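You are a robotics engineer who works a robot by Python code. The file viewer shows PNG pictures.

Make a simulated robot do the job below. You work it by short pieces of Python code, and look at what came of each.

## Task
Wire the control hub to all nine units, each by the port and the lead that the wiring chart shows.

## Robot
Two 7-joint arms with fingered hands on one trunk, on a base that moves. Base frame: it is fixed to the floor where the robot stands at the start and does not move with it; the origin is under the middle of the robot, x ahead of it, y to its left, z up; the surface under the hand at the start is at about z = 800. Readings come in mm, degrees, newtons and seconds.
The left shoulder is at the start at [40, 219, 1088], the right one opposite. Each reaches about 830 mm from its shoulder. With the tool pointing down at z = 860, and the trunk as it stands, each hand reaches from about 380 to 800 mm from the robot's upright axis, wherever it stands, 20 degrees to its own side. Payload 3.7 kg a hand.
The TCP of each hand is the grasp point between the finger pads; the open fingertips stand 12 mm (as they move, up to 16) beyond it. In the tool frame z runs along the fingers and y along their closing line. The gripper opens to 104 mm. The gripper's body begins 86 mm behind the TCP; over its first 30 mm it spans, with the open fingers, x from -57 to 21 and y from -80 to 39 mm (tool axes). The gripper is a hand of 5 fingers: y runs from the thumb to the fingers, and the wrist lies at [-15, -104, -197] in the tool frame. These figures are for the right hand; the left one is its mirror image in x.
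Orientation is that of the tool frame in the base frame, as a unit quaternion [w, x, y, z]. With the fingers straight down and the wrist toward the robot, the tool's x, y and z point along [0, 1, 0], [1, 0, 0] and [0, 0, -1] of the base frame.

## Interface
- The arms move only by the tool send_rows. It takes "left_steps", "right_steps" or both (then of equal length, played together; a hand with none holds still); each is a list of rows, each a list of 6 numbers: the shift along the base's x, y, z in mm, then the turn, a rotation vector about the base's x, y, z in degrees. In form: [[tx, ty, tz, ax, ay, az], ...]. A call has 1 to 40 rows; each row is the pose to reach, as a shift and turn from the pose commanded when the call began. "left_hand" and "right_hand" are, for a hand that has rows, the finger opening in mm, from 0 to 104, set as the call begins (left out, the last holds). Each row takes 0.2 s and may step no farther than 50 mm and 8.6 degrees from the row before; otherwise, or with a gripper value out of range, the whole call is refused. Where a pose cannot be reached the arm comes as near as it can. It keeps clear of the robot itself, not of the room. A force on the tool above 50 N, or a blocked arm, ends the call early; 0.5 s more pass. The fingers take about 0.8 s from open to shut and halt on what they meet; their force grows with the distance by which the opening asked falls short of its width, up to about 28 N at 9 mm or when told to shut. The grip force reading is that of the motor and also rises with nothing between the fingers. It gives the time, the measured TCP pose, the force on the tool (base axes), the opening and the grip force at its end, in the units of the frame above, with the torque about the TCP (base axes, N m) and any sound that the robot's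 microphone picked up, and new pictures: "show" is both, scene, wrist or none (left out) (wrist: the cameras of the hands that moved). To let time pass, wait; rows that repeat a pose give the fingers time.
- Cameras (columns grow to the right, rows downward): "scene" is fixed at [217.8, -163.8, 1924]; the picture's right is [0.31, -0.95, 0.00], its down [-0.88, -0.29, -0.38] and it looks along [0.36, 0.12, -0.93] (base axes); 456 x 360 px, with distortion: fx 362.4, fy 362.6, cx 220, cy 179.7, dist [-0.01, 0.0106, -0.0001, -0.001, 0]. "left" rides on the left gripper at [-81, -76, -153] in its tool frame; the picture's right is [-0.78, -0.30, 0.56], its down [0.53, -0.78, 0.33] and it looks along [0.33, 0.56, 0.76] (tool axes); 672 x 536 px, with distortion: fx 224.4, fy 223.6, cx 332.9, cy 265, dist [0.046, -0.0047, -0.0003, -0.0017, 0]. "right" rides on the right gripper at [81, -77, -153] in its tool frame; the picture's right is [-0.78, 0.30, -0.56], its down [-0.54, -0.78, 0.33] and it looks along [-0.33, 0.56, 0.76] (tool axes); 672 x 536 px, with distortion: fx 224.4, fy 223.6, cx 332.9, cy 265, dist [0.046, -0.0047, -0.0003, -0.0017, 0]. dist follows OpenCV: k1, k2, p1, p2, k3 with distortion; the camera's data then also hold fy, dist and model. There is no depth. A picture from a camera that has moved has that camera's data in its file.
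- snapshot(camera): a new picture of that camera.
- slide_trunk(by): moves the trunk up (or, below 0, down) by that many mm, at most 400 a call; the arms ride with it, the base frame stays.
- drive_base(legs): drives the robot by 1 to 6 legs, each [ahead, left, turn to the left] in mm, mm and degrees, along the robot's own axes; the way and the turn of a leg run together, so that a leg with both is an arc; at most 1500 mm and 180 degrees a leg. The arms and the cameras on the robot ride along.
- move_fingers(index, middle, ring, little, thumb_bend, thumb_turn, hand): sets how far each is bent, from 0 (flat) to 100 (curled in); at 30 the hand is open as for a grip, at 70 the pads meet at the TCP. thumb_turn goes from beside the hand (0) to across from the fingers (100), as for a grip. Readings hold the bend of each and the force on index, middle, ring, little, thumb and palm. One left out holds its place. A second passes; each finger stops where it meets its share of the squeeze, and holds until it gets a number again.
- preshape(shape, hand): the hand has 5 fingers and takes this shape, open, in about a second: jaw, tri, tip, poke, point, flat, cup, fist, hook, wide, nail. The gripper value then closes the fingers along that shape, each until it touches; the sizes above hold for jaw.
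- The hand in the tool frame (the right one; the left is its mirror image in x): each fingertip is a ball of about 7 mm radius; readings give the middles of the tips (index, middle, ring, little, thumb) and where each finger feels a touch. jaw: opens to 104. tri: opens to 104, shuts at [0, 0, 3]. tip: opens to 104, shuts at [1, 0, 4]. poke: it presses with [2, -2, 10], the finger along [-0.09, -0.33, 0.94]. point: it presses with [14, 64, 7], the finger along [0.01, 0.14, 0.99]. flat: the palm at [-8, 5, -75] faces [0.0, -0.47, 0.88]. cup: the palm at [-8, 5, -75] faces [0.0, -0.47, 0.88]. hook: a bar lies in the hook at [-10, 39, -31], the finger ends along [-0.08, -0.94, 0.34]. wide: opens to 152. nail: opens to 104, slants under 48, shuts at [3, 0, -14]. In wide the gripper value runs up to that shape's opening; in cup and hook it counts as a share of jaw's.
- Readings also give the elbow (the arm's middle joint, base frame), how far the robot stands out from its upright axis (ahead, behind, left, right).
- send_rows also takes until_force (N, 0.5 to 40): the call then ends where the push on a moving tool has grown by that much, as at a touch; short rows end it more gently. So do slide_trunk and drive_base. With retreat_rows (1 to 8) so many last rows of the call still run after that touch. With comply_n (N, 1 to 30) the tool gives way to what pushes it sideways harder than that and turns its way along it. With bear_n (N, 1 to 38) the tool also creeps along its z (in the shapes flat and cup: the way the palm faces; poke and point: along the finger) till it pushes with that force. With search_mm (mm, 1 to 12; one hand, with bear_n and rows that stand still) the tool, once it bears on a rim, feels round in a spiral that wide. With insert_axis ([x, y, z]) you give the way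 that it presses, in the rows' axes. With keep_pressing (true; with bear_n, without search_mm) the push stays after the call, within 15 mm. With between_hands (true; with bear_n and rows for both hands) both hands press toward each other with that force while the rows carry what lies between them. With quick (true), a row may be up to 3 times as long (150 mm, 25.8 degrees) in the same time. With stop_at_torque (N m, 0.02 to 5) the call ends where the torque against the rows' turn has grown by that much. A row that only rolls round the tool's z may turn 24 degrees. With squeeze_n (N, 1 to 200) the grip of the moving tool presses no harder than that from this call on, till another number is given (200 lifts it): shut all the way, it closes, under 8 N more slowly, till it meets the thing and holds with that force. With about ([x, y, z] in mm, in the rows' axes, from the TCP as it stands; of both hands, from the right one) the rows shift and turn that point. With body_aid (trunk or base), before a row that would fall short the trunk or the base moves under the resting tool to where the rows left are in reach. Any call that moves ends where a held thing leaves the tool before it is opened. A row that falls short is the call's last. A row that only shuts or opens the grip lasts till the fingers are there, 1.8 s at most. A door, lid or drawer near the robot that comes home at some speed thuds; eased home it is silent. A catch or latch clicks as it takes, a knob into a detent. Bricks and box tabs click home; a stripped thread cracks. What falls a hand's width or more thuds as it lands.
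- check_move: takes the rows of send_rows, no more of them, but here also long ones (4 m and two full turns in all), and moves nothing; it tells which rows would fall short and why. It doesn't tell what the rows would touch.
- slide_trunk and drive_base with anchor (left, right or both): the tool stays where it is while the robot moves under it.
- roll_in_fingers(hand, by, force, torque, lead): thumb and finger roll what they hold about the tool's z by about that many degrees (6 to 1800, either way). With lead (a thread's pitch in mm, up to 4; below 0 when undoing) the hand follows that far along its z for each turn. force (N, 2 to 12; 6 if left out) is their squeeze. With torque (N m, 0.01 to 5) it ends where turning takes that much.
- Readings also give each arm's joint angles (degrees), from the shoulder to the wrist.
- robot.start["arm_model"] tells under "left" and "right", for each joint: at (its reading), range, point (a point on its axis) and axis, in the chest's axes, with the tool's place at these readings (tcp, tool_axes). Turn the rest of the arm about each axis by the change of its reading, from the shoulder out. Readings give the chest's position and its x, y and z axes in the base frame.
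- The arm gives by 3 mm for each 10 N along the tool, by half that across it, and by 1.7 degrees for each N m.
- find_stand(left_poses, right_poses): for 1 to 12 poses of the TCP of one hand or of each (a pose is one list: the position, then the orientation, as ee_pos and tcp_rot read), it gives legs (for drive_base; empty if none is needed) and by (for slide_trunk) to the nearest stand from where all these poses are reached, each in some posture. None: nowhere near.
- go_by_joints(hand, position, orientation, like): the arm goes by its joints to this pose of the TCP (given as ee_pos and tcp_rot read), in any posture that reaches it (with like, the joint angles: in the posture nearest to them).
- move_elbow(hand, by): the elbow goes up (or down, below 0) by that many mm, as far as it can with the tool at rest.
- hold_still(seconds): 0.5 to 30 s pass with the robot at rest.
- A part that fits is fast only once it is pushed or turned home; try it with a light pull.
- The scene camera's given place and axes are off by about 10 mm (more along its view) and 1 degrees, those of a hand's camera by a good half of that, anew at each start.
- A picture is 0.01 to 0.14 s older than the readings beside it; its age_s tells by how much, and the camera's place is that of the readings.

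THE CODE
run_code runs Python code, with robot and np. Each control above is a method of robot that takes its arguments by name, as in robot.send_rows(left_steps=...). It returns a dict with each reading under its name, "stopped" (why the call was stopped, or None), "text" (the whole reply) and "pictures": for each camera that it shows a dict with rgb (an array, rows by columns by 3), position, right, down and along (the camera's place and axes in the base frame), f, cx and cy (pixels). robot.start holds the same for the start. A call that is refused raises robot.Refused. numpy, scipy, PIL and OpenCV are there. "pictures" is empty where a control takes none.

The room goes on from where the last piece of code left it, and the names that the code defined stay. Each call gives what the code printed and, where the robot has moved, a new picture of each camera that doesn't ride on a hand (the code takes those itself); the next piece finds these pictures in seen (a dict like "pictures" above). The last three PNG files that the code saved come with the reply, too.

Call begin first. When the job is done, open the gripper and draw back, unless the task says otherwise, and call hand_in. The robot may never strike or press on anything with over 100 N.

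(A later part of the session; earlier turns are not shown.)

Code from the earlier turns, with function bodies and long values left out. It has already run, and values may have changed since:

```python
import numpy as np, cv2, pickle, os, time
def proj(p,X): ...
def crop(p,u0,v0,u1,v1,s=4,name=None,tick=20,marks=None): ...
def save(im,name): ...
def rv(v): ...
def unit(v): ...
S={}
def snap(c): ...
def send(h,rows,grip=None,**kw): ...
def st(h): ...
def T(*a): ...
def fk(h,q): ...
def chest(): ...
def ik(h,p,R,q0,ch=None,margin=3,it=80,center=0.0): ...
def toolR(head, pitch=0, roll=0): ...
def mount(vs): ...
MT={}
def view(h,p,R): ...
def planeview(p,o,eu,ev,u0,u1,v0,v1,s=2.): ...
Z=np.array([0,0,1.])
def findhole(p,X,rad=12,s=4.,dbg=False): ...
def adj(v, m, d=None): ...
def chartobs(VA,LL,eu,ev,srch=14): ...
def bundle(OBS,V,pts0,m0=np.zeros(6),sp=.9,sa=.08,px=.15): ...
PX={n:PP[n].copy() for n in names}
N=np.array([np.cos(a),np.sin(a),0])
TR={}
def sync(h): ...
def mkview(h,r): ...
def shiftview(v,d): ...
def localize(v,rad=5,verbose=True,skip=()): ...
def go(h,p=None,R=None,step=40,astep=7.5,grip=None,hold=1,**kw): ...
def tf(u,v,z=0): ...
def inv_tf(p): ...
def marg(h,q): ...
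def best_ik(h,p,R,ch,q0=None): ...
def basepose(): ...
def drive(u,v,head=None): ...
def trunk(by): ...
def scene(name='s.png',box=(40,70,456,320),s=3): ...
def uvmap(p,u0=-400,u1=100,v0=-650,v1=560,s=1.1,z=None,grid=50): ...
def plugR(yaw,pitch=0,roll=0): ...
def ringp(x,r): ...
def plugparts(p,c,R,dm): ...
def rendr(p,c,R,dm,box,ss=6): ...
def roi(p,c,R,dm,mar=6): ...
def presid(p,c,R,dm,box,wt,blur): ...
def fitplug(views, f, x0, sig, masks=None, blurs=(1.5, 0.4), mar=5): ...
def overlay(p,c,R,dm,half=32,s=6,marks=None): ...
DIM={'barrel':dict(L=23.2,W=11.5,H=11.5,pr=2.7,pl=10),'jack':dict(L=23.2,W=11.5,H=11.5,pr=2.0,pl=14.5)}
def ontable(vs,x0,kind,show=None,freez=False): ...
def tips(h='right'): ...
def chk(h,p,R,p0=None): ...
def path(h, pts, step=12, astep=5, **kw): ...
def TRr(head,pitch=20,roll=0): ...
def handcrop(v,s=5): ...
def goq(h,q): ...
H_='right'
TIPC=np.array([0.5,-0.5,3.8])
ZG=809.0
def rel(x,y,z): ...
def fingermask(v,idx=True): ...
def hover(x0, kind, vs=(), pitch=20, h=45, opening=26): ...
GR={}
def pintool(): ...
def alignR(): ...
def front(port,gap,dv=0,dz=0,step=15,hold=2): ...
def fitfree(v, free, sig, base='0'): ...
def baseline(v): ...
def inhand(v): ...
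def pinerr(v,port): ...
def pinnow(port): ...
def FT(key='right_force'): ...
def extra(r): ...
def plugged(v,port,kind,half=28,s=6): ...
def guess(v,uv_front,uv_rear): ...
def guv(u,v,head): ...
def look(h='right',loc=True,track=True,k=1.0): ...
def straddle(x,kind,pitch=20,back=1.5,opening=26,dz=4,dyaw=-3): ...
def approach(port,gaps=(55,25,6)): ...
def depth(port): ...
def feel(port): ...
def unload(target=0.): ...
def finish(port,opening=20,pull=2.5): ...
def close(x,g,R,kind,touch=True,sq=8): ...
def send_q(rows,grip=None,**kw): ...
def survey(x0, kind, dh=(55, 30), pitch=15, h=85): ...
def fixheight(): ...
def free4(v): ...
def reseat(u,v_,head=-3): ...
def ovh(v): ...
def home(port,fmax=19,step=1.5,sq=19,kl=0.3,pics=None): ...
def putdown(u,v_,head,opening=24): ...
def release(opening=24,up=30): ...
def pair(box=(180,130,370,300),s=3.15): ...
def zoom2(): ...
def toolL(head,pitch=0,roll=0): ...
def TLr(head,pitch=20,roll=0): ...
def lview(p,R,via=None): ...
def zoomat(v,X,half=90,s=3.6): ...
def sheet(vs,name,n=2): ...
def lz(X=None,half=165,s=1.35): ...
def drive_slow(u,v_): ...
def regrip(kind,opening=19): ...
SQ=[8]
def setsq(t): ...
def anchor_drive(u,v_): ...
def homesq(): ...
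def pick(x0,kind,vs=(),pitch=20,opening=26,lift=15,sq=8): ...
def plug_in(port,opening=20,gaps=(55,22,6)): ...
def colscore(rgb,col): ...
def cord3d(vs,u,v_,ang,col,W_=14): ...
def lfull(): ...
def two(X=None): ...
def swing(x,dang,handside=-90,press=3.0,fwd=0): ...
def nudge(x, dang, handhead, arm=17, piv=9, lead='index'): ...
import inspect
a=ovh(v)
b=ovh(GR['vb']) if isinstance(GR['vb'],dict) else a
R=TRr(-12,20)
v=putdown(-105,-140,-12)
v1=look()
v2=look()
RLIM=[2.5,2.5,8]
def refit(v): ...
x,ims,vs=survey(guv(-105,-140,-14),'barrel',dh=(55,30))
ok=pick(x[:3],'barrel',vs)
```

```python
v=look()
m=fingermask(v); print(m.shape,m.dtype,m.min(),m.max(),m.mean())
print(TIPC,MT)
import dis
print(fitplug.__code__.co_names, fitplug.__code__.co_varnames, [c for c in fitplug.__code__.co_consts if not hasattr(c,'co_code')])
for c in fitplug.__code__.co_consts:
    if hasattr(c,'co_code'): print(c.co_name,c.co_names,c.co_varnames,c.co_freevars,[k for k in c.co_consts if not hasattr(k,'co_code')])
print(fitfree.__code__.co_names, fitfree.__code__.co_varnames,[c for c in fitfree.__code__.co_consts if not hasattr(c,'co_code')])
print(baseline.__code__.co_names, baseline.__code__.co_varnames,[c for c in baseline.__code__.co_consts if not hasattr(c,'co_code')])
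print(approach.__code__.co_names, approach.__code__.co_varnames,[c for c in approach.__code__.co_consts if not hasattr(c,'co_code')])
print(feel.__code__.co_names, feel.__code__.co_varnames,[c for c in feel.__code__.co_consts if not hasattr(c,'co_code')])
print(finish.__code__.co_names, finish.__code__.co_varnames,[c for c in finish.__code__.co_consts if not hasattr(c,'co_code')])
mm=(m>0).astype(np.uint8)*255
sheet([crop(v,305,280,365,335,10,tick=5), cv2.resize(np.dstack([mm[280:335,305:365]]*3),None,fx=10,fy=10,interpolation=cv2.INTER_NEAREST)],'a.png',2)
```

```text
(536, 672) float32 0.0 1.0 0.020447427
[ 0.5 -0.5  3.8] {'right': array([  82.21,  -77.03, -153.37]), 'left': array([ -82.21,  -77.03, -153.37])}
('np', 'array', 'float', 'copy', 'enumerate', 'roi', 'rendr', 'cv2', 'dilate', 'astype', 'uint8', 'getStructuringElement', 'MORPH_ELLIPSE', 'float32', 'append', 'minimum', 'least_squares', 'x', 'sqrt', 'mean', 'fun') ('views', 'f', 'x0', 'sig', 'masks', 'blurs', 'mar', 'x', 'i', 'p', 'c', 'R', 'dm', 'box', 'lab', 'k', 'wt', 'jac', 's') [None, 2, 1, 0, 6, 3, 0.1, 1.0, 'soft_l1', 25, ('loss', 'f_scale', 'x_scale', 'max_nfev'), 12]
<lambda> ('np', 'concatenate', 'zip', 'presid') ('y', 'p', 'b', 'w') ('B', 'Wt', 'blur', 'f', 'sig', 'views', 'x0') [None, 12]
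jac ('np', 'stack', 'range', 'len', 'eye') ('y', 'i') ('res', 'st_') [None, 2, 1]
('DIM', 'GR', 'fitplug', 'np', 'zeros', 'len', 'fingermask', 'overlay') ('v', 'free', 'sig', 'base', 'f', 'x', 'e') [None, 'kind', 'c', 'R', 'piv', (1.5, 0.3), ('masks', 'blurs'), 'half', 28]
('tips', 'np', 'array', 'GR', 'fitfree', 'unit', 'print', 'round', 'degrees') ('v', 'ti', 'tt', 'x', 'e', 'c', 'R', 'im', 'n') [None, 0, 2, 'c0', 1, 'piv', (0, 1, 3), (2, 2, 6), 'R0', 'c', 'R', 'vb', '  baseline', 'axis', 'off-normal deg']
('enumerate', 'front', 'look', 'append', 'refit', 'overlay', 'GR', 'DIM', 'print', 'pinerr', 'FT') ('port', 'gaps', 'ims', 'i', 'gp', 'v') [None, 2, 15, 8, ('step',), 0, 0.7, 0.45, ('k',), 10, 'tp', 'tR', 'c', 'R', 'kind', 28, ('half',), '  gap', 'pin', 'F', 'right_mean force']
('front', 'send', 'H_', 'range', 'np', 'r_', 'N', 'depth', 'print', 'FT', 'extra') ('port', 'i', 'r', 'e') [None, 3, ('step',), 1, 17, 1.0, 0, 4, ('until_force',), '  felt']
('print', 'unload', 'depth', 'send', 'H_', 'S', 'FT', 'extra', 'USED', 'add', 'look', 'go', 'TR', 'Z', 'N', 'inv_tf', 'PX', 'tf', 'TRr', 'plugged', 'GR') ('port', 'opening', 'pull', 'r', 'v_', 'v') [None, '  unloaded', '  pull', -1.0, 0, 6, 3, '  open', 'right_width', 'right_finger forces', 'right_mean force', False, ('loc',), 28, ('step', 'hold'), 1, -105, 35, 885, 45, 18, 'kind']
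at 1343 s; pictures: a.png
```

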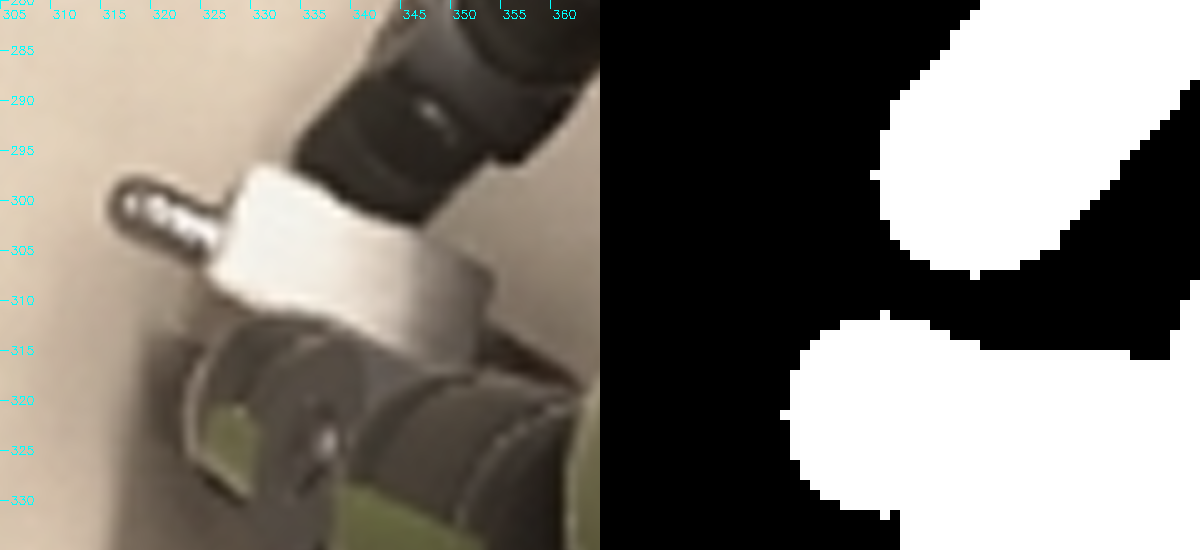

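```python
fingermask0=fingermask; REAR=[341]
def fingermask(v):
    m=fingermask0(v).copy()
    if REAR[0]: m[270:350,REAR[0]:400]=1
    return m
GR['c0']=GR['c0']-GR['R0'][:,0]*5; GR['c']=GR['c0'].copy()
x_,e,(c,R),im=fitfree(v,[0,1,3],[2,2,5]); print(x_,e,c,R[:,0]); GR['c0'],GR['R0']=c.copy(),R.copy(); GR['c'],GR['R']=c.copy(),R.copy()
save(im,'b.png')
p_=inv_tf(v['tp']+v['tR']@TIPC); print(p_)
go(H_,TR[H_][0]-Z*(p_[2]-ZG-5),None,step=4)
r=send_q([[0,0,-i*.8,0,0,0] for i in range(1,14)],until_force=2.0)
print(regrip('barrel',22))
```

```text
[-0.07  0.88 -4.45] 7.965230078878497 [-1.21 -0.13  6.34] [0.94 0.02 0.35]
[-102.79 -141.07  823.92]
  regrip fit [0.15 0.16 6.01] 8.6
  touch z 809.0 ff [0.1, 0.1, 0.1, 0.1, 0.2, 0.0]
  closed w 12.1 ff [6.7, 0.0, 0.1, 0.1, 6.7, 0.0] plug [ 689.12 -238.26    7.56] in tool [0.86 1.32 7.64] [ 0.94 -0.07  0.34] err 7.9 tips (array([ 1. , 12.6,  4.3]), array([  0.1, -10.5,   1.9]))
  height fix 0.5
  baseline [-0.22  0.17 -2.03] 7.4 c [0.87 1.02 7.13] axis [ 0.94 -0.03  0.34] off-normal deg 2.3 -5.1
True
at 1356 s; pictures: scene, b.png, p.png
```

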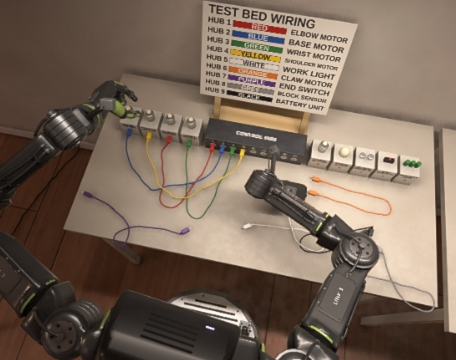

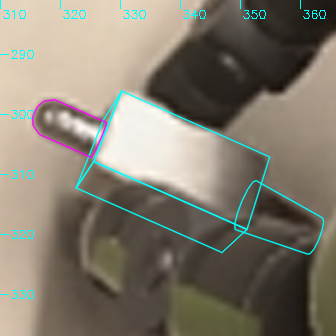

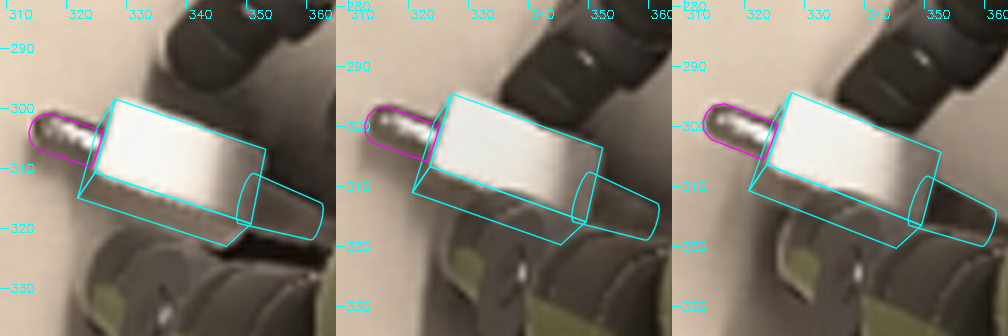

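```python
path(H_,[(tf(-105,-150,875),TRr(-5,21)),(tf(-95,-285,880),TRr(0,21))],step=12)
setsq(8)
ims=approach('light',(55,22,6)); print('axis',GR['R'][:,0],tips())
sheet(ims,'a.png',4)
```

```text
squeeze asked 18.285714285714285 got 6.7 6.7
  refit [ 0.34 -0.61  0.08] 13.9
  gap 55 pin [-55.79  -0.79   0.3 ] F [ 0.54 -0.5  -0.22]
  refit [ 0.34 -0.28  1.91] 9.4
  gap 22 pin [-22.23   1.15   0.15] F [ 0.27  0.11 -0.14]
  gap 6 pin [-5.6   0.53  0.44] F [-0.02 -0.17 -0.3 ]
axis [ 0.94 -0.06  0.34] (array([ 1.3, 12.1,  2.3]), array([ -0.4, -12.2,   2.6]))
at 1364 s; pictures: scene, a.png
```

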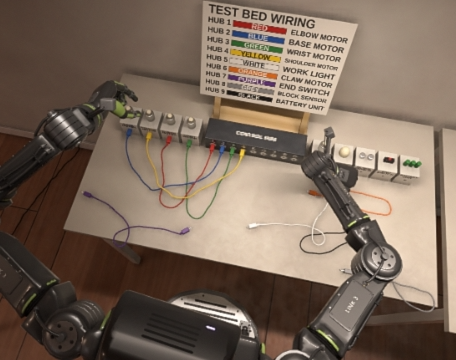

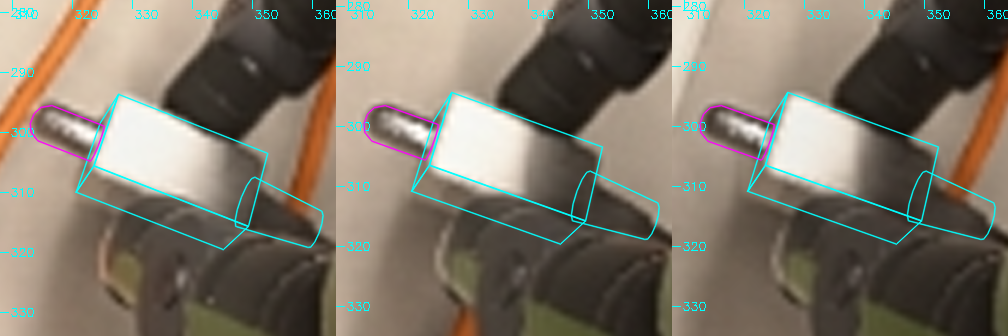

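```python
e,r=feel('light'); vv=look(loc=False); sheet([ovh(vv),crop(vv,250,230,420,380,4,tick=0)],'a.png',2)
```

```text
stopped: stopped in row 10 (right hand): the force on the tool changed by as much as was asked; the commanded pose now lies on the row's line, as far along as the tool got
  felt [ 2.38 -0.12 -1.76] [-2.72  0.01 -0.1 ] []
at 1367 s; pictures: scene, a.png
```

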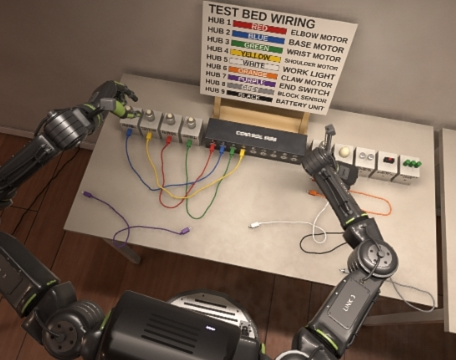

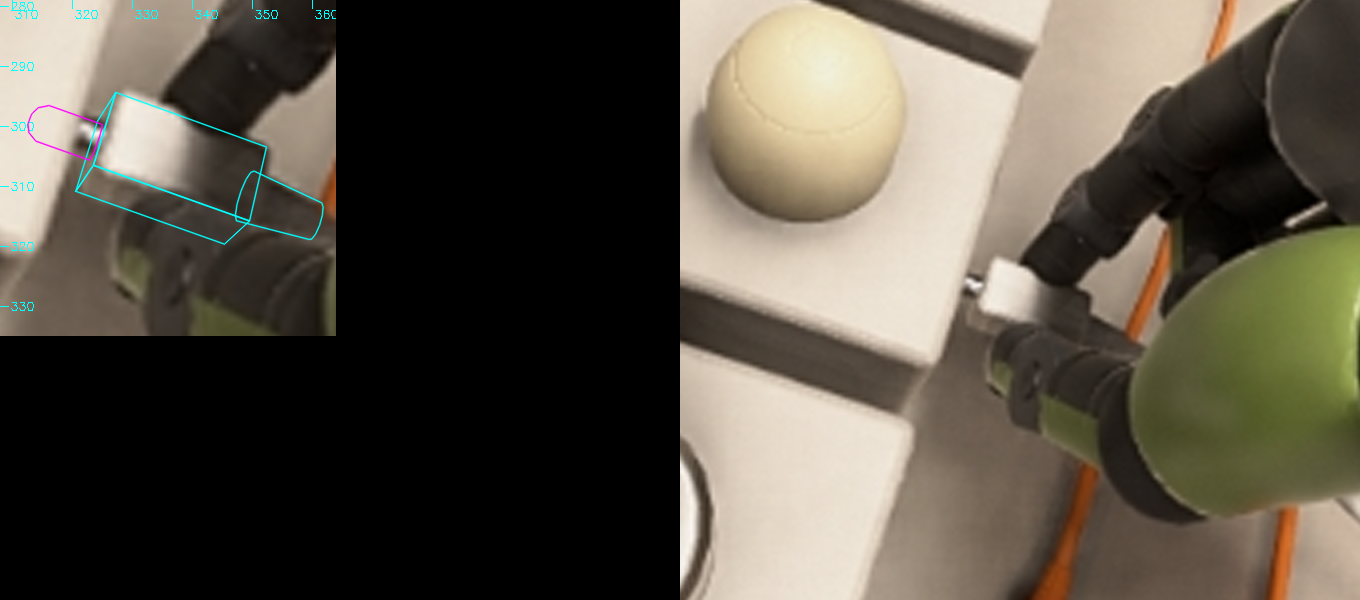

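```python
vv=look(loc=False); print(pinerr(vv,'light'),pinnow('light'),inv_tf(vv['position']), FT('right_mean force') if 'right_mean force' in S else None)
pl=inv_tf(PX['light']); print(pl)
print(proj(vv,np.array([tf(0,pl[1]+dv,872) for dv in (-28,0,28)])).round(1))
c=vv['tp']+vv['tR']@GR['c']; a=vv['tR']@GR['R'][:,0]
print(proj(vv,np.array([c+a*s for s in (11.6,16.6,21.6)])).round(1))
save(crop(vv,290,270,365,335,12,tick=5),'a.png')
```

```text
[ 1.82  0.45 -2.36] [ 3.51 -1.27 -0.56] [  13.   -208.66 1013.52] [ 0.02 -0.11  0.02]
[  -0.04 -285.03  835.82]
[[335.  250.1]
 [325.4 280.1]
 [313.8 316.3]]
[[323.8 302.6]
 [318.4 300.7]
 [312.9 298.7]]
at 1367 s; pictures: a.png
```

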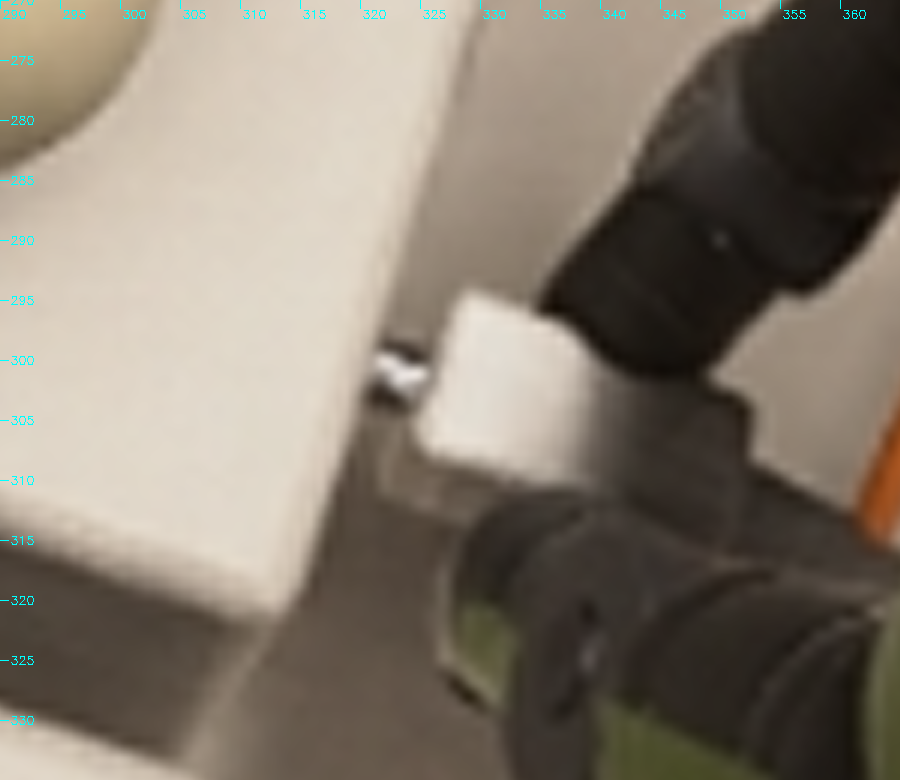

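```python
ok=home('light',fmax=13,sq=homesq(),pics=True); print(ok)
```

```text
home 3.5:3.7(-0.0,0.1|-1.5) 4.3:5.3(-0.6,0.8|-1.5) 5.6:7.8(-0.9,0.9|-1.5) 6.8:10.4(-1.7,1.4|-1.5) 8.8:8.3(-1.3,-0.2|-1.0)['heard: snap'] 10.2:10.9(-1.4,0.3|-1.0) 10.4:11.8(-1.7,0.5|-1.0) | lat [ 0.62 -1.53]
True
at 1373 s; pictures: scene, h.png
```

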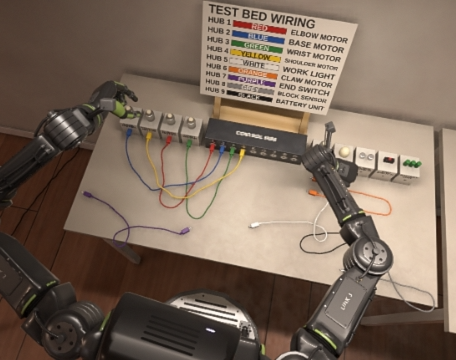

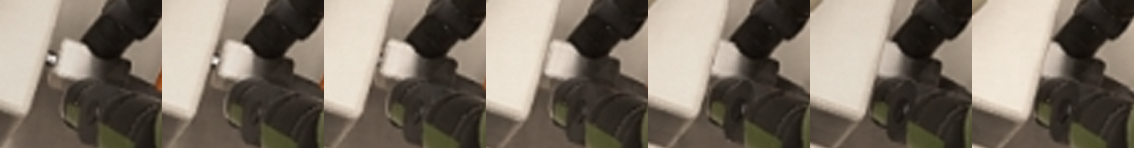

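```python
va,im=finish('light',opening=22)
go(H_,tf(-230,-60,930),TRr(90,18),grip=26); v=look()
sheet([im,uvmap(v,-370,-100,-260,120,2,806,50)],'a.png',2); save(v['rgb'],'b.png')
```

```text
unloaded [-0.24 -0.36 -0.1 ] [ 7.86  0.83 -2.35]
  pull [ 1.71 -0.75 -0.11] [ 7.63  0.97 -2.58]
  open 25.3 [0.1, 0.0, 0.0, 0.1, 0.1, 0.0] [-0.29 -0.03 -0.19] []
at 1391 s; pictures: scene, a.png, b.png
```

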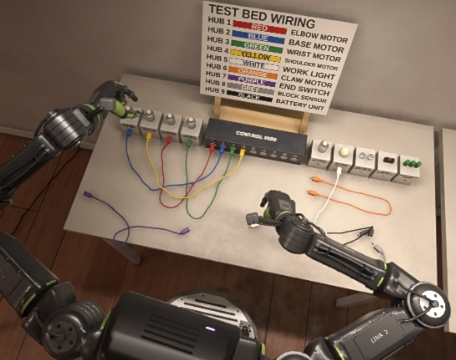

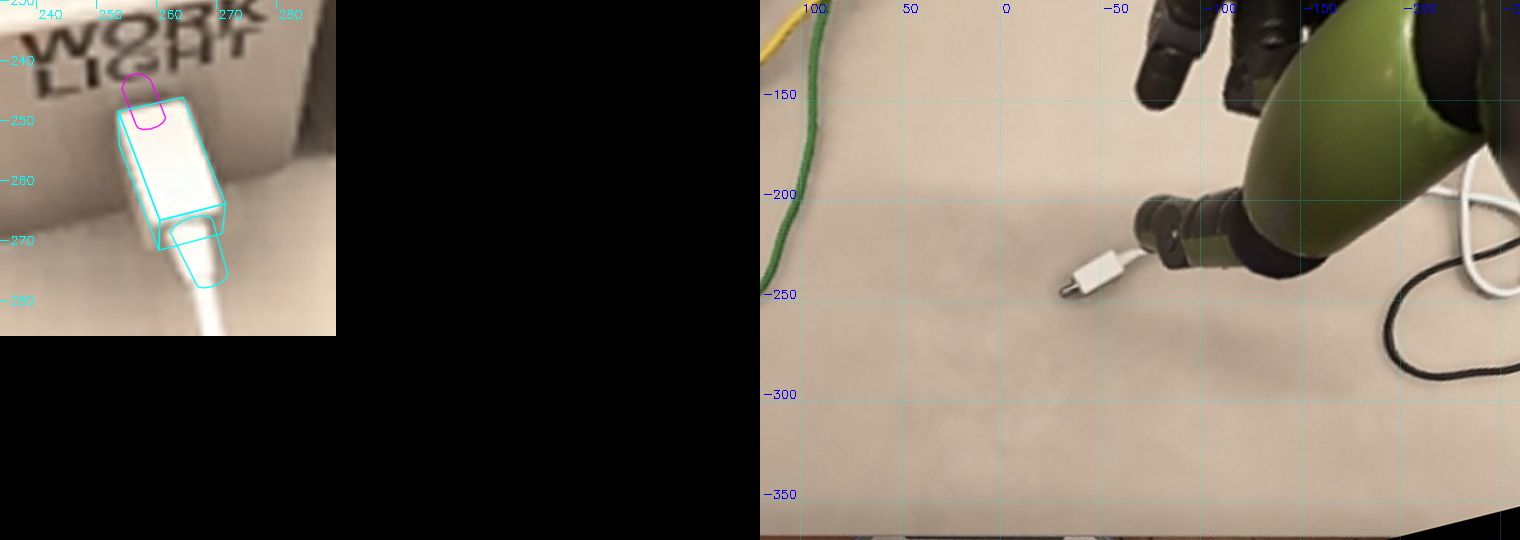

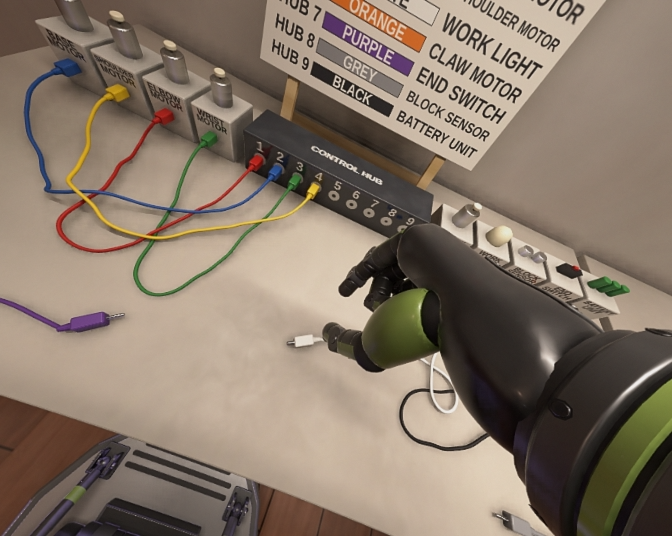

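```python
x,ims,vs=survey(guv(-236,-49,122),'barrel',dh=(55,30))
sheet(ims,'a.png',2)
ok=pick(x[:3],'barrel',vs); print(ok)
```

```text
plug [ 544.82 -158.9   127.3   806.45] err 5.9
  plug [ 545.04 -158.85  127.29  805.84] err 6.6
  straddle: plug moved by [0.07 0.04] err 7.0 hand off [-0.25 -0.01 -0.67] ff [0.0, 0.1, 0.0, 0.1, 0.1, 0.0]
  touch z 808.3 ff [0.5, 0.0, 0.0, 0.1, 0.4, 0.0]
  closed w 8.3 ff [3.6, 0.1, 0.1, 0.1, 3.8, 0.1] plug [ 546.03 -161.02  136.8 ] in tool [-1.91 -1.05  5.57] [ 0.92 -0.22  0.34] err 8.0 tips (array([ 0.5, 10.1,  3.7]), array([ -0.3, -13.3,   2.5]))
  height fix -0.5
  squeeze asked 18.823529411764707 got 8.4 8.6
  baseline [ -0.29  -0.13 -10.6 ] 6.8 c [-2.35 -1.03  5.96] axis [ 0.94 -0.04  0.34] off-normal deg 4.0 -3.4
True
at 1405 s; pictures: scene, a.png, p.png
```

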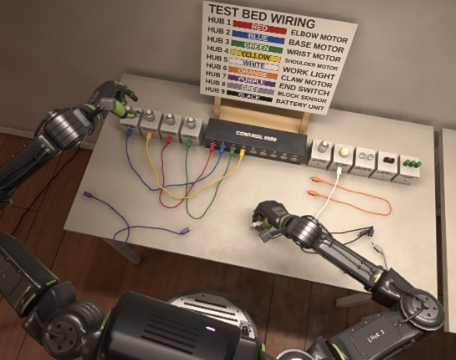

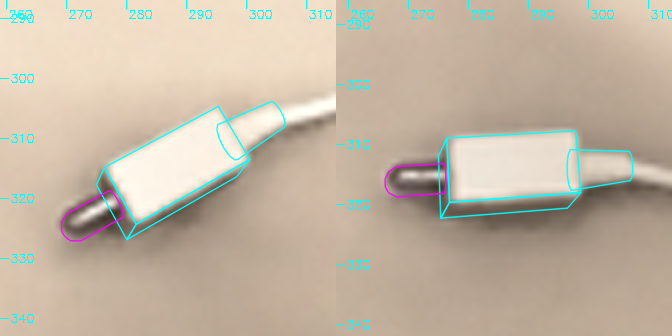

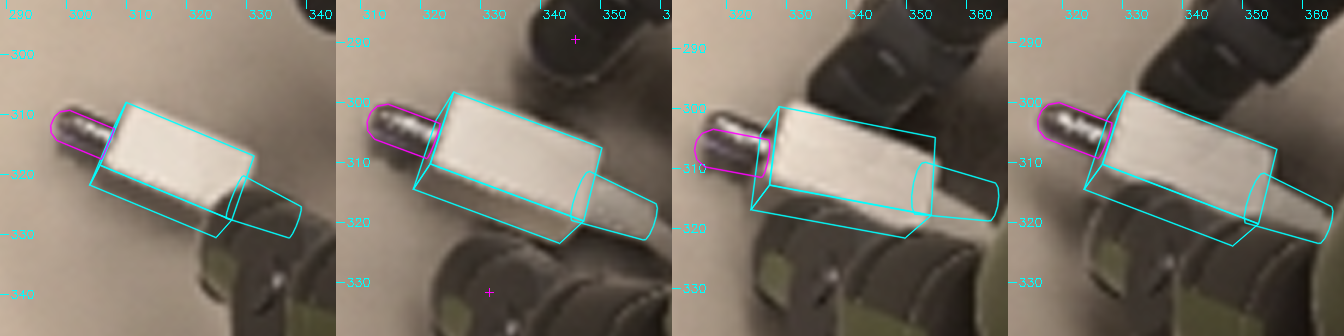

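```python
def reseat(kind,opening=22):
    v=look(); p_=v['tp']+v['tR']@TIPC
    go(H_,TR[H_][0]-Z*(p_[2]-ZG-5),None,step=4)
    r=send_q([[0,0,-i*.8,0,0,0] for i in range(1,14)],until_force=2.0)
    GR['c0'],GR['R0']=GR['c'].copy(),GR['R'].copy()
    return regrip(kind,opening)
print(reseat('barrel'))
```

```text
regrip fit [3.24 0.88 1.93] 7.1
  touch z 809.0 ff [0.0, 0.1, 0.1, 0.0, 0.7, 0.0]
  closed w 8.5 ff [3.6, 0.0, 0.1, 0.0, 3.5, 0.0] plug [ 548.5  -161.4   131.44] in tool [ 1.67 -1.42  7.49] [ 0.93 -0.11  0.34] err 7.4 tips (array([1.4, 9.9, 3.6]), array([  0.1, -14.6,   3.6]))
  height fix 0.1
  baseline [-0.25  0.26 -5.78] 6.1 c [ 1.43 -1.45  7.33] axis [ 0.94 -0.01  0.34] off-normal deg 2.5 1.1
False
at 1418 s; pictures: scene, p.png
```

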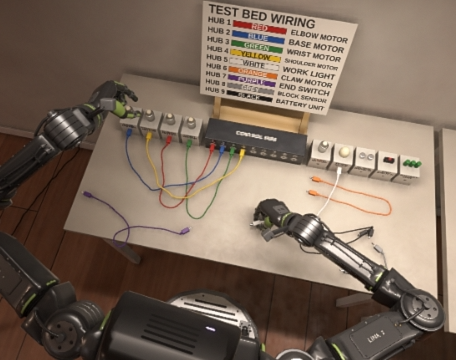

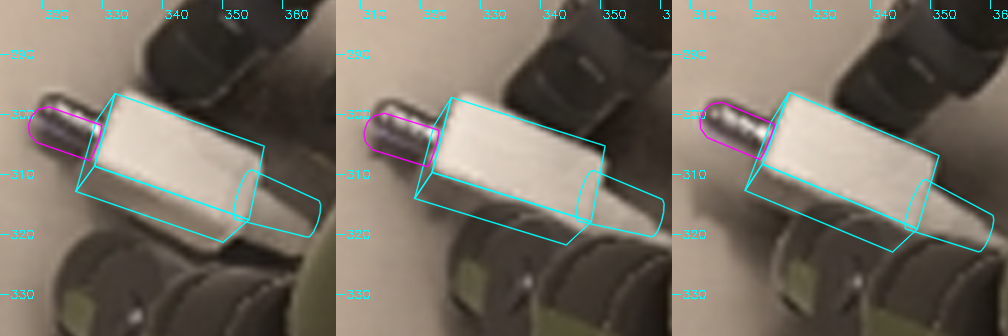

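```python
SQ[0]=8; setsq(8); v=look(loc=False); im=refit(v)
path(H_,[(tf(-230,-45,900),TRr(110,20)),(tf(-190,-25,930),TRr(60,20))],step=12)
anchor_drive(-655,300); look(); 
path(H_,[(tf(-150,-10,920),TRr(20,21)),(tf(-95,0,885),TRr(0,22))],step=12)
setsq(8)
ims=approach('h5',(55,22,6)); print('axis',GR['R'][:,0],tips())
sheet([im]+ims,'a.png',4)
```

```text
squeeze asked 18.285714285714285 got 7.6 7.6
  refit [ 0.63 -1.21  2.5 ] 6.8
  base None [-654.38  300.38    0.  ] hand [-189.69  -27.15  929.5 ]
  squeeze asked 18.285714285714285 got 8.0 8.0
  refit [ 0.07 -0.42  3.32] 9.1
  gap 55 pin [-55.82   1.6   -0.41] F [ 0.16  0.08 -0.58]
  refit [ 0.27 -0.47  4.34] 9.1
  gap 22 pin [-21.33   0.37   0.99] F [ 0.14 -0.39 -0.32]
  gap 6 pin [-6.81  0.28 -0.18] F [ 0.27 -0.17  0.03]
axis [ 0.94 -0.08  0.34] (array([0.6, 8.7, 4.5]), array([  0.4, -14.2,   3.4]))
at 1436 s; pictures: scene, a.png
```

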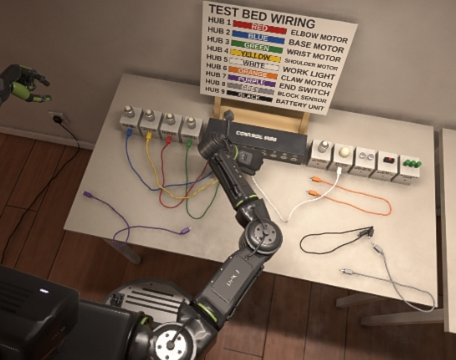

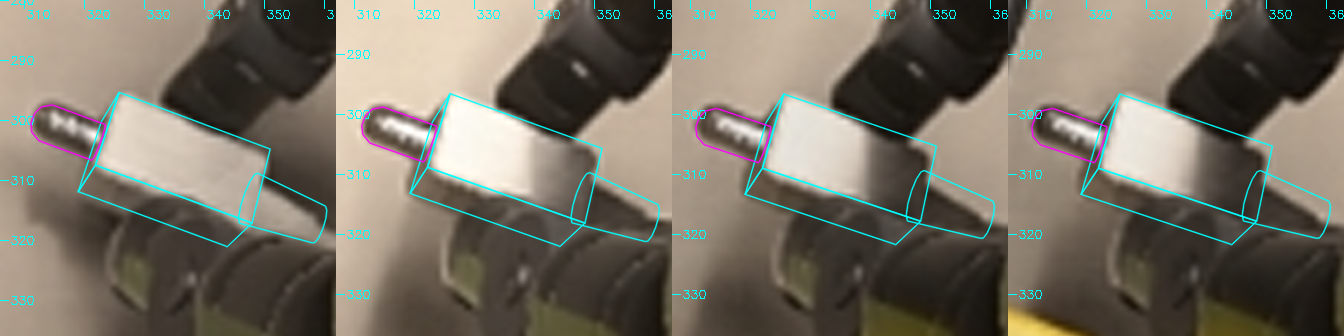

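```python
def seat(port,opening=19,fmax=19,dmin=2.3):
    e,r=feel(port); vv=look(loc=False); e2=(pinerr(vv,port)*2+pinnow(port))/3; print('  depth',e2); ims=[ovh(vv)]
    if min(e[0],e2[0])<dmin: print('  NOT SURE OF THE HOLE'); sheet(ims+[crop(vv,290,270,365,335,10,tick=5)],'a.png',2); return None
    ok=home(port,fmax=fmax,sq=homesq())
    if not ok: sheet(ims,'a.png',5); return None
    va,im=finish(port,opening=opening); sheet(ims+[im],'a.png',5); return va
va=seat('h5',19,fmax=17)
```

```text
stopped: stopped in row 7 (right hand): the force on the tool changed by as much as was asked; the commanded pose now lies on the row's line, as far along as the tool got
  felt [ 1.25 -0.38 -0.84] [-0.3  -0.87 -0.2 ] []
  depth [ 1.25 -0.38 -0.84]
  NOT SURE OF THE HOLE
at 1438 s; pictures: scene, a.png
```

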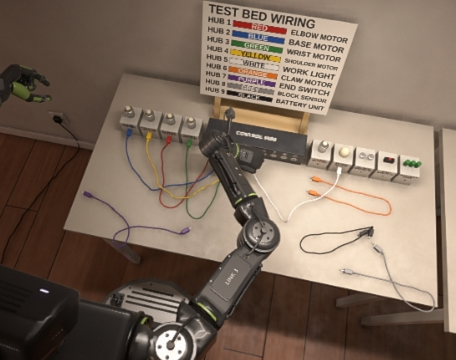

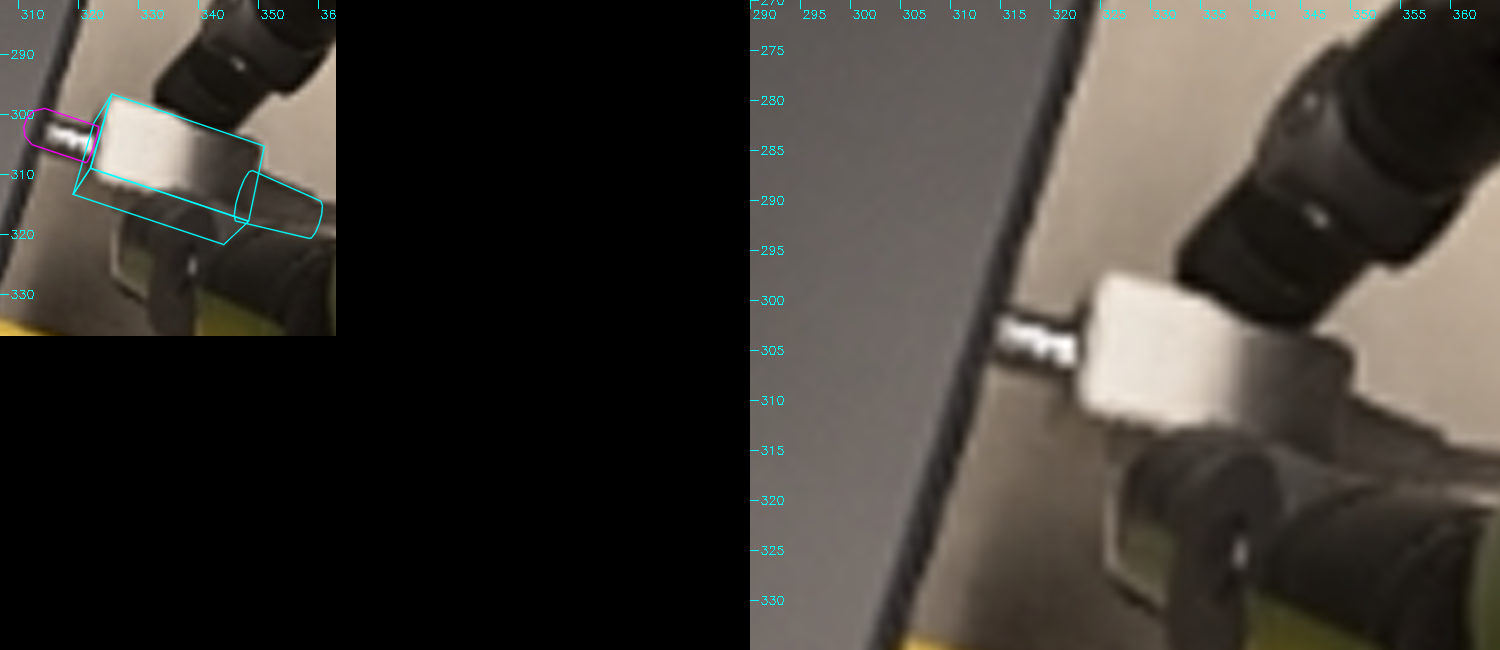

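```python
go(H_,TR[H_][0]-N*7,None,step=3,hold=2); v=look(k=.5); im=refit(v); print(pinerr(v,'h5'))
front('h5',4); v=look(k=.5); print(pinerr(v,'h5')); front('h5',3)
def creep(port,n=10,step=1.0,fmax=4.5):
    ims=[];log=[]
    for i in range(n):
        r=send(H_,[np.r_[N*step,0,0,0]]*3); F=FT('right_mean force'); v=look(loc=False); e=(pinerr(v,port)*2+pinnow(port))/3
        log.append('%.1f:%.1f(%.1f,%.1f)%s'%(e[0],-F[0],F[1],F[2],extra(r) or '')); ims.append(crop(v,305,280,365,335,4,tick=0))
        if F[0]<-fmax or r['stopped']: break
    print('  creep',' '.join(log)); return ims
ims=creep('h5',9); sheet([im]+ims,'a.png',5)
```

```text
refit [ 0.92 -1.06 -0.58] 11.0
[-5.55 -3.09 -0.3 ]
[-4.08  0.29  0.37]
  creep -0.4:-0.4(-0.4,-0.2) 0.4:-0.2(-0.3,-0.3) 0.7:1.6(-0.1,0.1) 1.9:3.1(-0.3,-0.3) 2.1:3.7(-0.6,0.1) 2.5:5.5(-0.7,-0.3)
at 1446 s; pictures: scene, a.png
```

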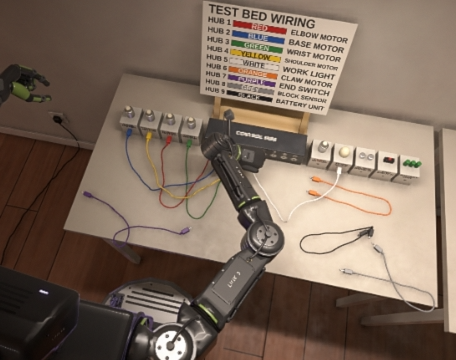

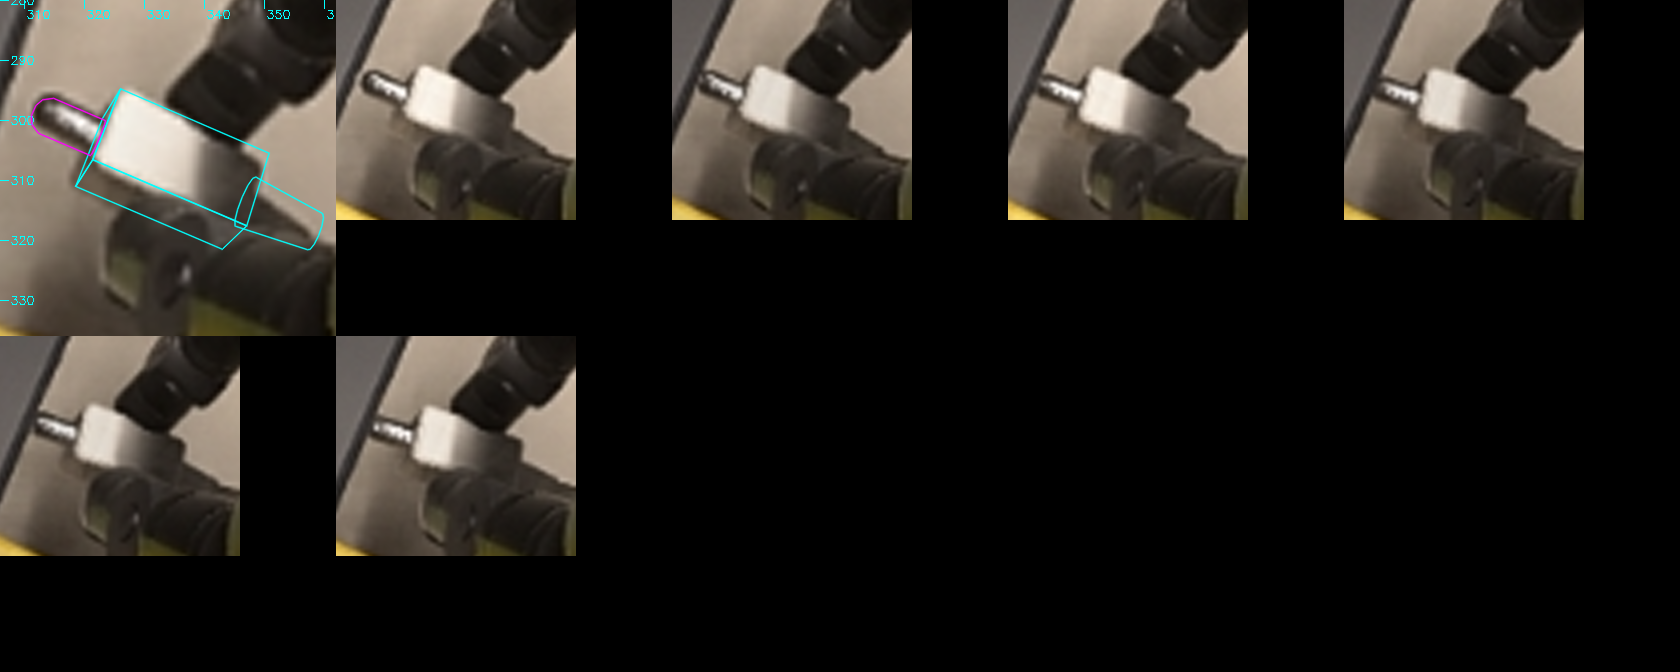

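```python
close0=close
def close(x,g,R,kind,touch=True,sq=8):
    SQ[0]=sq; im=close0(x,g,R,kind,touch,sq)
    if im is not None: setsq(sq)
    return im
go(H_,TR[H_][0]-N*25,None,step=4,hold=1); v=look(); im0=crop(v,305,280,365,335,6,tick=0)
v=putdown(-100,-8,0); im1=crop(v,305,280,365,335,6,tick=0)
print(regrip('barrel',20)); sheet([im0,im1],'a.png',2)
```

```text
put z 808.4323799230831
  regrip fit [-1.59 -2.72 19.61] 8.6
False
at 1456 s; pictures: scene, p.png, a.png
```

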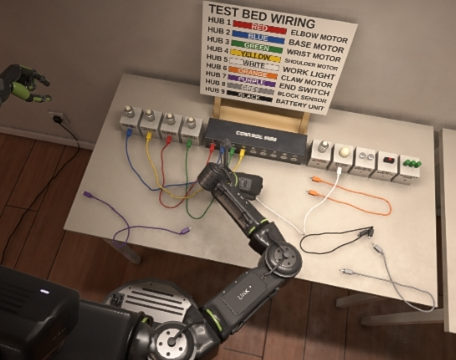

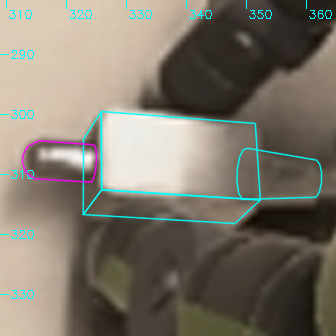

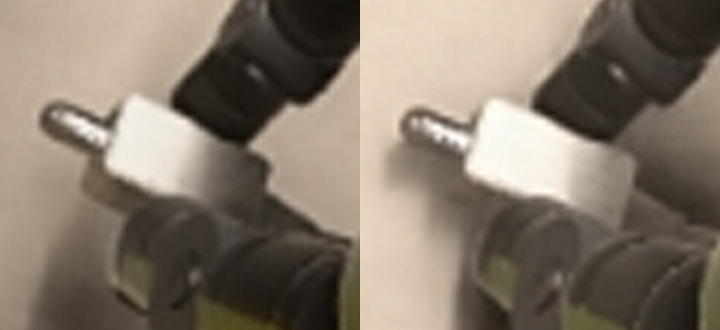

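```python
send(H_,[[0]*6]*3,26); go(H_,TR[H_][0]+Z*50,None,step=10,hold=0)
x,ims,vs=survey(guv(-100,-10,22),'barrel',dh=(55,30))
sheet(ims+[uvmap(vs[0],-200,20,-120,120,2,806,50)],'a.png',3)
ok=pick(x[:3],'barrel',vs); print(ok)
```

```text
plug [ 673.86 -108.61   79.85  805.72] err 4.7
  plug [ 673.83 -108.61   78.83  805.51] err 5.6
  straddle: plug moved by [ 0.03 -0.46] err 6.1 hand off [-0.2  -0.97  0.4 ] ff [0.1, 0.0, 0.1, 0.0, 0.0, 0.0]
  touch z 808.9 ff [0.1, 0.1, 0.1, 0.0, 0.9, 0.0]
  closed w 12.2 ff [6.7, 0.0, 0.0, 0.0, 6.7, 0.1] plug [ 676.12 -109.39   91.48] in tool [1.41 1.26 7.81] [ 0.9  -0.27  0.33] err 6.4 tips (array([ 1.9, 10.9,  4.3]), array([  0.3, -12.1,   2. ]))
  squeeze asked 8 got 6.7 6.7
  height fix 0.5
  squeeze asked 8 got 7.0 6.8
  baseline [-0.12 -0.29  2.34] 7.8 c [1.58 1.29 7.39] axis [ 0.89 -0.31  0.33] off-normal deg -12.3 -3.9
True
at 1473 s; pictures: scene, a.png, p.png
```

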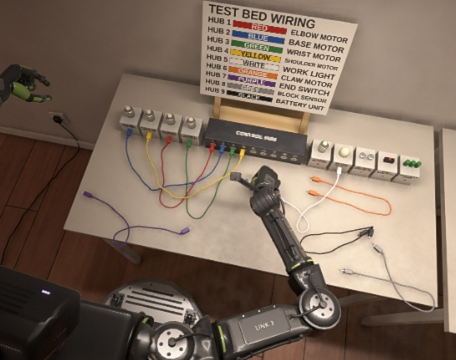

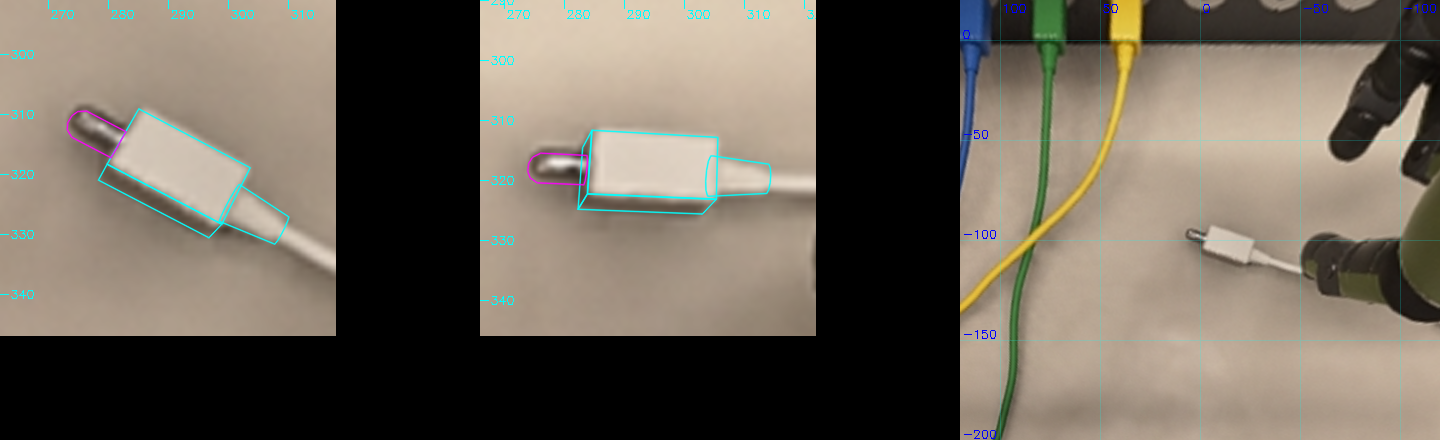

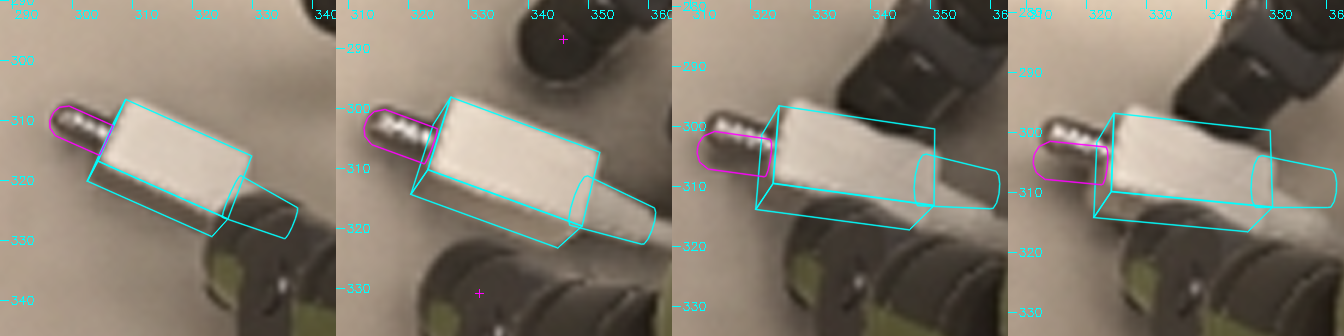

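```python
from scipy.optimize import minimize
from scipy.ndimage import map_coordinates, gaussian_filter
def edgepts(v,c,R,dm):
    # sample points on the plug's outline (base frame), with tangents and weights
    Lh,W,H=dm['L']/2,dm['W']/2-.25,dm['H']/2-.25; P=[];T=[];w=[]
    def seg(a,b,n,wt):
        for t in np.linspace(0,1,n): P.append(np.array(a)*(1-t)+np.array(b)*t); T.append(np.array(b,float)-a); w.append(wt)
    seg([-Lh+1,-W,H],[Lh-1,-W,H],16,1); seg([-Lh+1,W,H],[Lh-1,W,H],16,1)
    seg([Lh-.2,-W+1,H],[Lh-.2,W-1,H],9,1.3); seg([-Lh+.2,-W+1,H],[-Lh+.2,W-1,H],9,.8)
    d=R.T@(c+R[:,0]*17-v['position']); n=unit(np.cross([1.,0,0],d)); pr=dm['pr']; pl=dm['pl']
    for s in (1,-1): seg(np.array([Lh+1.5,0,0])+s*n*pr,np.array([Lh+pl-pr,0,0])+s*n*pr,8,1.2)
    for a in np.radians([-55,-28,0,28,55]):
        P.append(np.array([Lh+pl-pr+pr*np.cos(a),0,0])+n*pr*np.sin(a)); T.append(-np.array([1.,0,0])*np.sin(a)+n*np.cos(a)); w.append(1.6)
    P=np.array(P);T=np.array([unit(t) for t in T])
    return c+P@R.T,T@R.T,np.array(w)
def efit(v,sig=(2.5,2,6),start=None,pitchfree=False):
    dm=DIM[GR['kind']]; c0,R0=start if start is not None else (GR['c0'],GR['R0'])
    img=np.log(v['rgb'].astype(np.float32)+25); fm=fingermask0(v)
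    def poseof(y):
        R=R0@rv([0,0,y[2]]); return c0+R0[:,0]*y[0]+R0[:,1]*y[1],R
    def mk(s):
        g=np.stack([gaussian_filter(img[260:350,280:390,k],s) for k in range(3)])
        def cost(y):
            c,R=poseof(y); P,T,w=edgepts(v,v['tp']+v['tR']@c,v['tR']@R,dm)
            a=proj(v,P); t=proj(v,P+T)-a; t/=np.linalg.norm(t,axis=1)[:,None]; n=np.c_[-t[:,1],t[:,0]]
            k=1-map_coordinates(fm,[a[:,1],a[:,0]],order=1)
            pa,pb=a+n*.6-[280,260],a-n*.6-[280,260]
            d=np.stack([map_coordinates(g[j],[pa[:,1],pa[:,0]],order=1,mode='nearest')-map_coordinates(g[j],[pb[:,1],pb[:,0]],order=1,mode='nearest') for j in range(3)])
            m=np.sqrt((d**2).mean(0)); m=m/(m+.12)
            return -(w*k*m).sum()/((w*k).sum()*.7+w.sum()*.3)+.006*((np.array(y)/sig)**2).sum()
        return cost
    c1=mk(.8); c2=mk(.5)
    grid=[(a,b,c) for a in np.arange(-4,4.1,1.33) for b in np.arange(-3,3.1,1) for c in (-12,-8,-4,0,4,8,12)]
    sc=[c1(g) for g in grid]; best=None
    for i in np.argsort(sc)[:4]:
        r=minimize(c2,grid[i],method='Nelder-Mead',options=dict(xatol=.05,fatol=1e-4,initial_simplex=np.array(grid[i])+np.array([[0,0,0],[.7,0,0],[0,.5,0],[0,0,2]])))
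        if best is None or r.fun<best.fun: best=r
    c,R=poseof(best.x); return best.x,-best.fun,(c,R),overlay(v,v['tp']+v['tR']@c,v['tR']@R,dm,half=28)
import time
v=look(loc=False)
RN=np.array([[.9397,0,.342],[0,-1,0],[.342,0,-.9397]]); RN=RN@rv([0,0,3]); print(RN.round(2))
CN=np.array([1.3,0,7.2])
t0=time.time(); y,s,(c,R),im1=efit(v,start=(CN,RN)); print(y,s,c,R[:,0],time.time()-t0)
GR['c0'],GR['R0']=c.copy(),R.copy(); GR['c'],GR['R']=c.copy(),R.copy()
REAR[0]=None; x_,e,(c2,R2),im2=fitfree(v,[0,1,3],[2,2,5]); print(x_,e,c2,R2[:,0])
y,s,(c3,R3),im3=efit(vv,start=(CN,RN)); print(y,s,c3,R3[:,0])
sheet([im1,im2,im3],'a.png',3)
```

```text
[[ 0.94 -0.05  0.34]
 [-0.05 -1.    0.  ]
 [ 0.34 -0.02 -0.94]]
[ 0.04 -0.46  0.83] 0.5667704064215494 [1.36 0.46 7.22] [ 0.94 -0.07  0.34] 0.651270866394043
[ 0.16 -0.05  1.75] 6.867812053099197 [1.49 0.45 7.27] [ 0.94 -0.1   0.34]
[-1.45 -1.63 -0.9 ] 0.4330061051301255 [0.02 1.7  6.73] [ 0.94 -0.04  0.34]
at 1473 s; pictures: a.png
```

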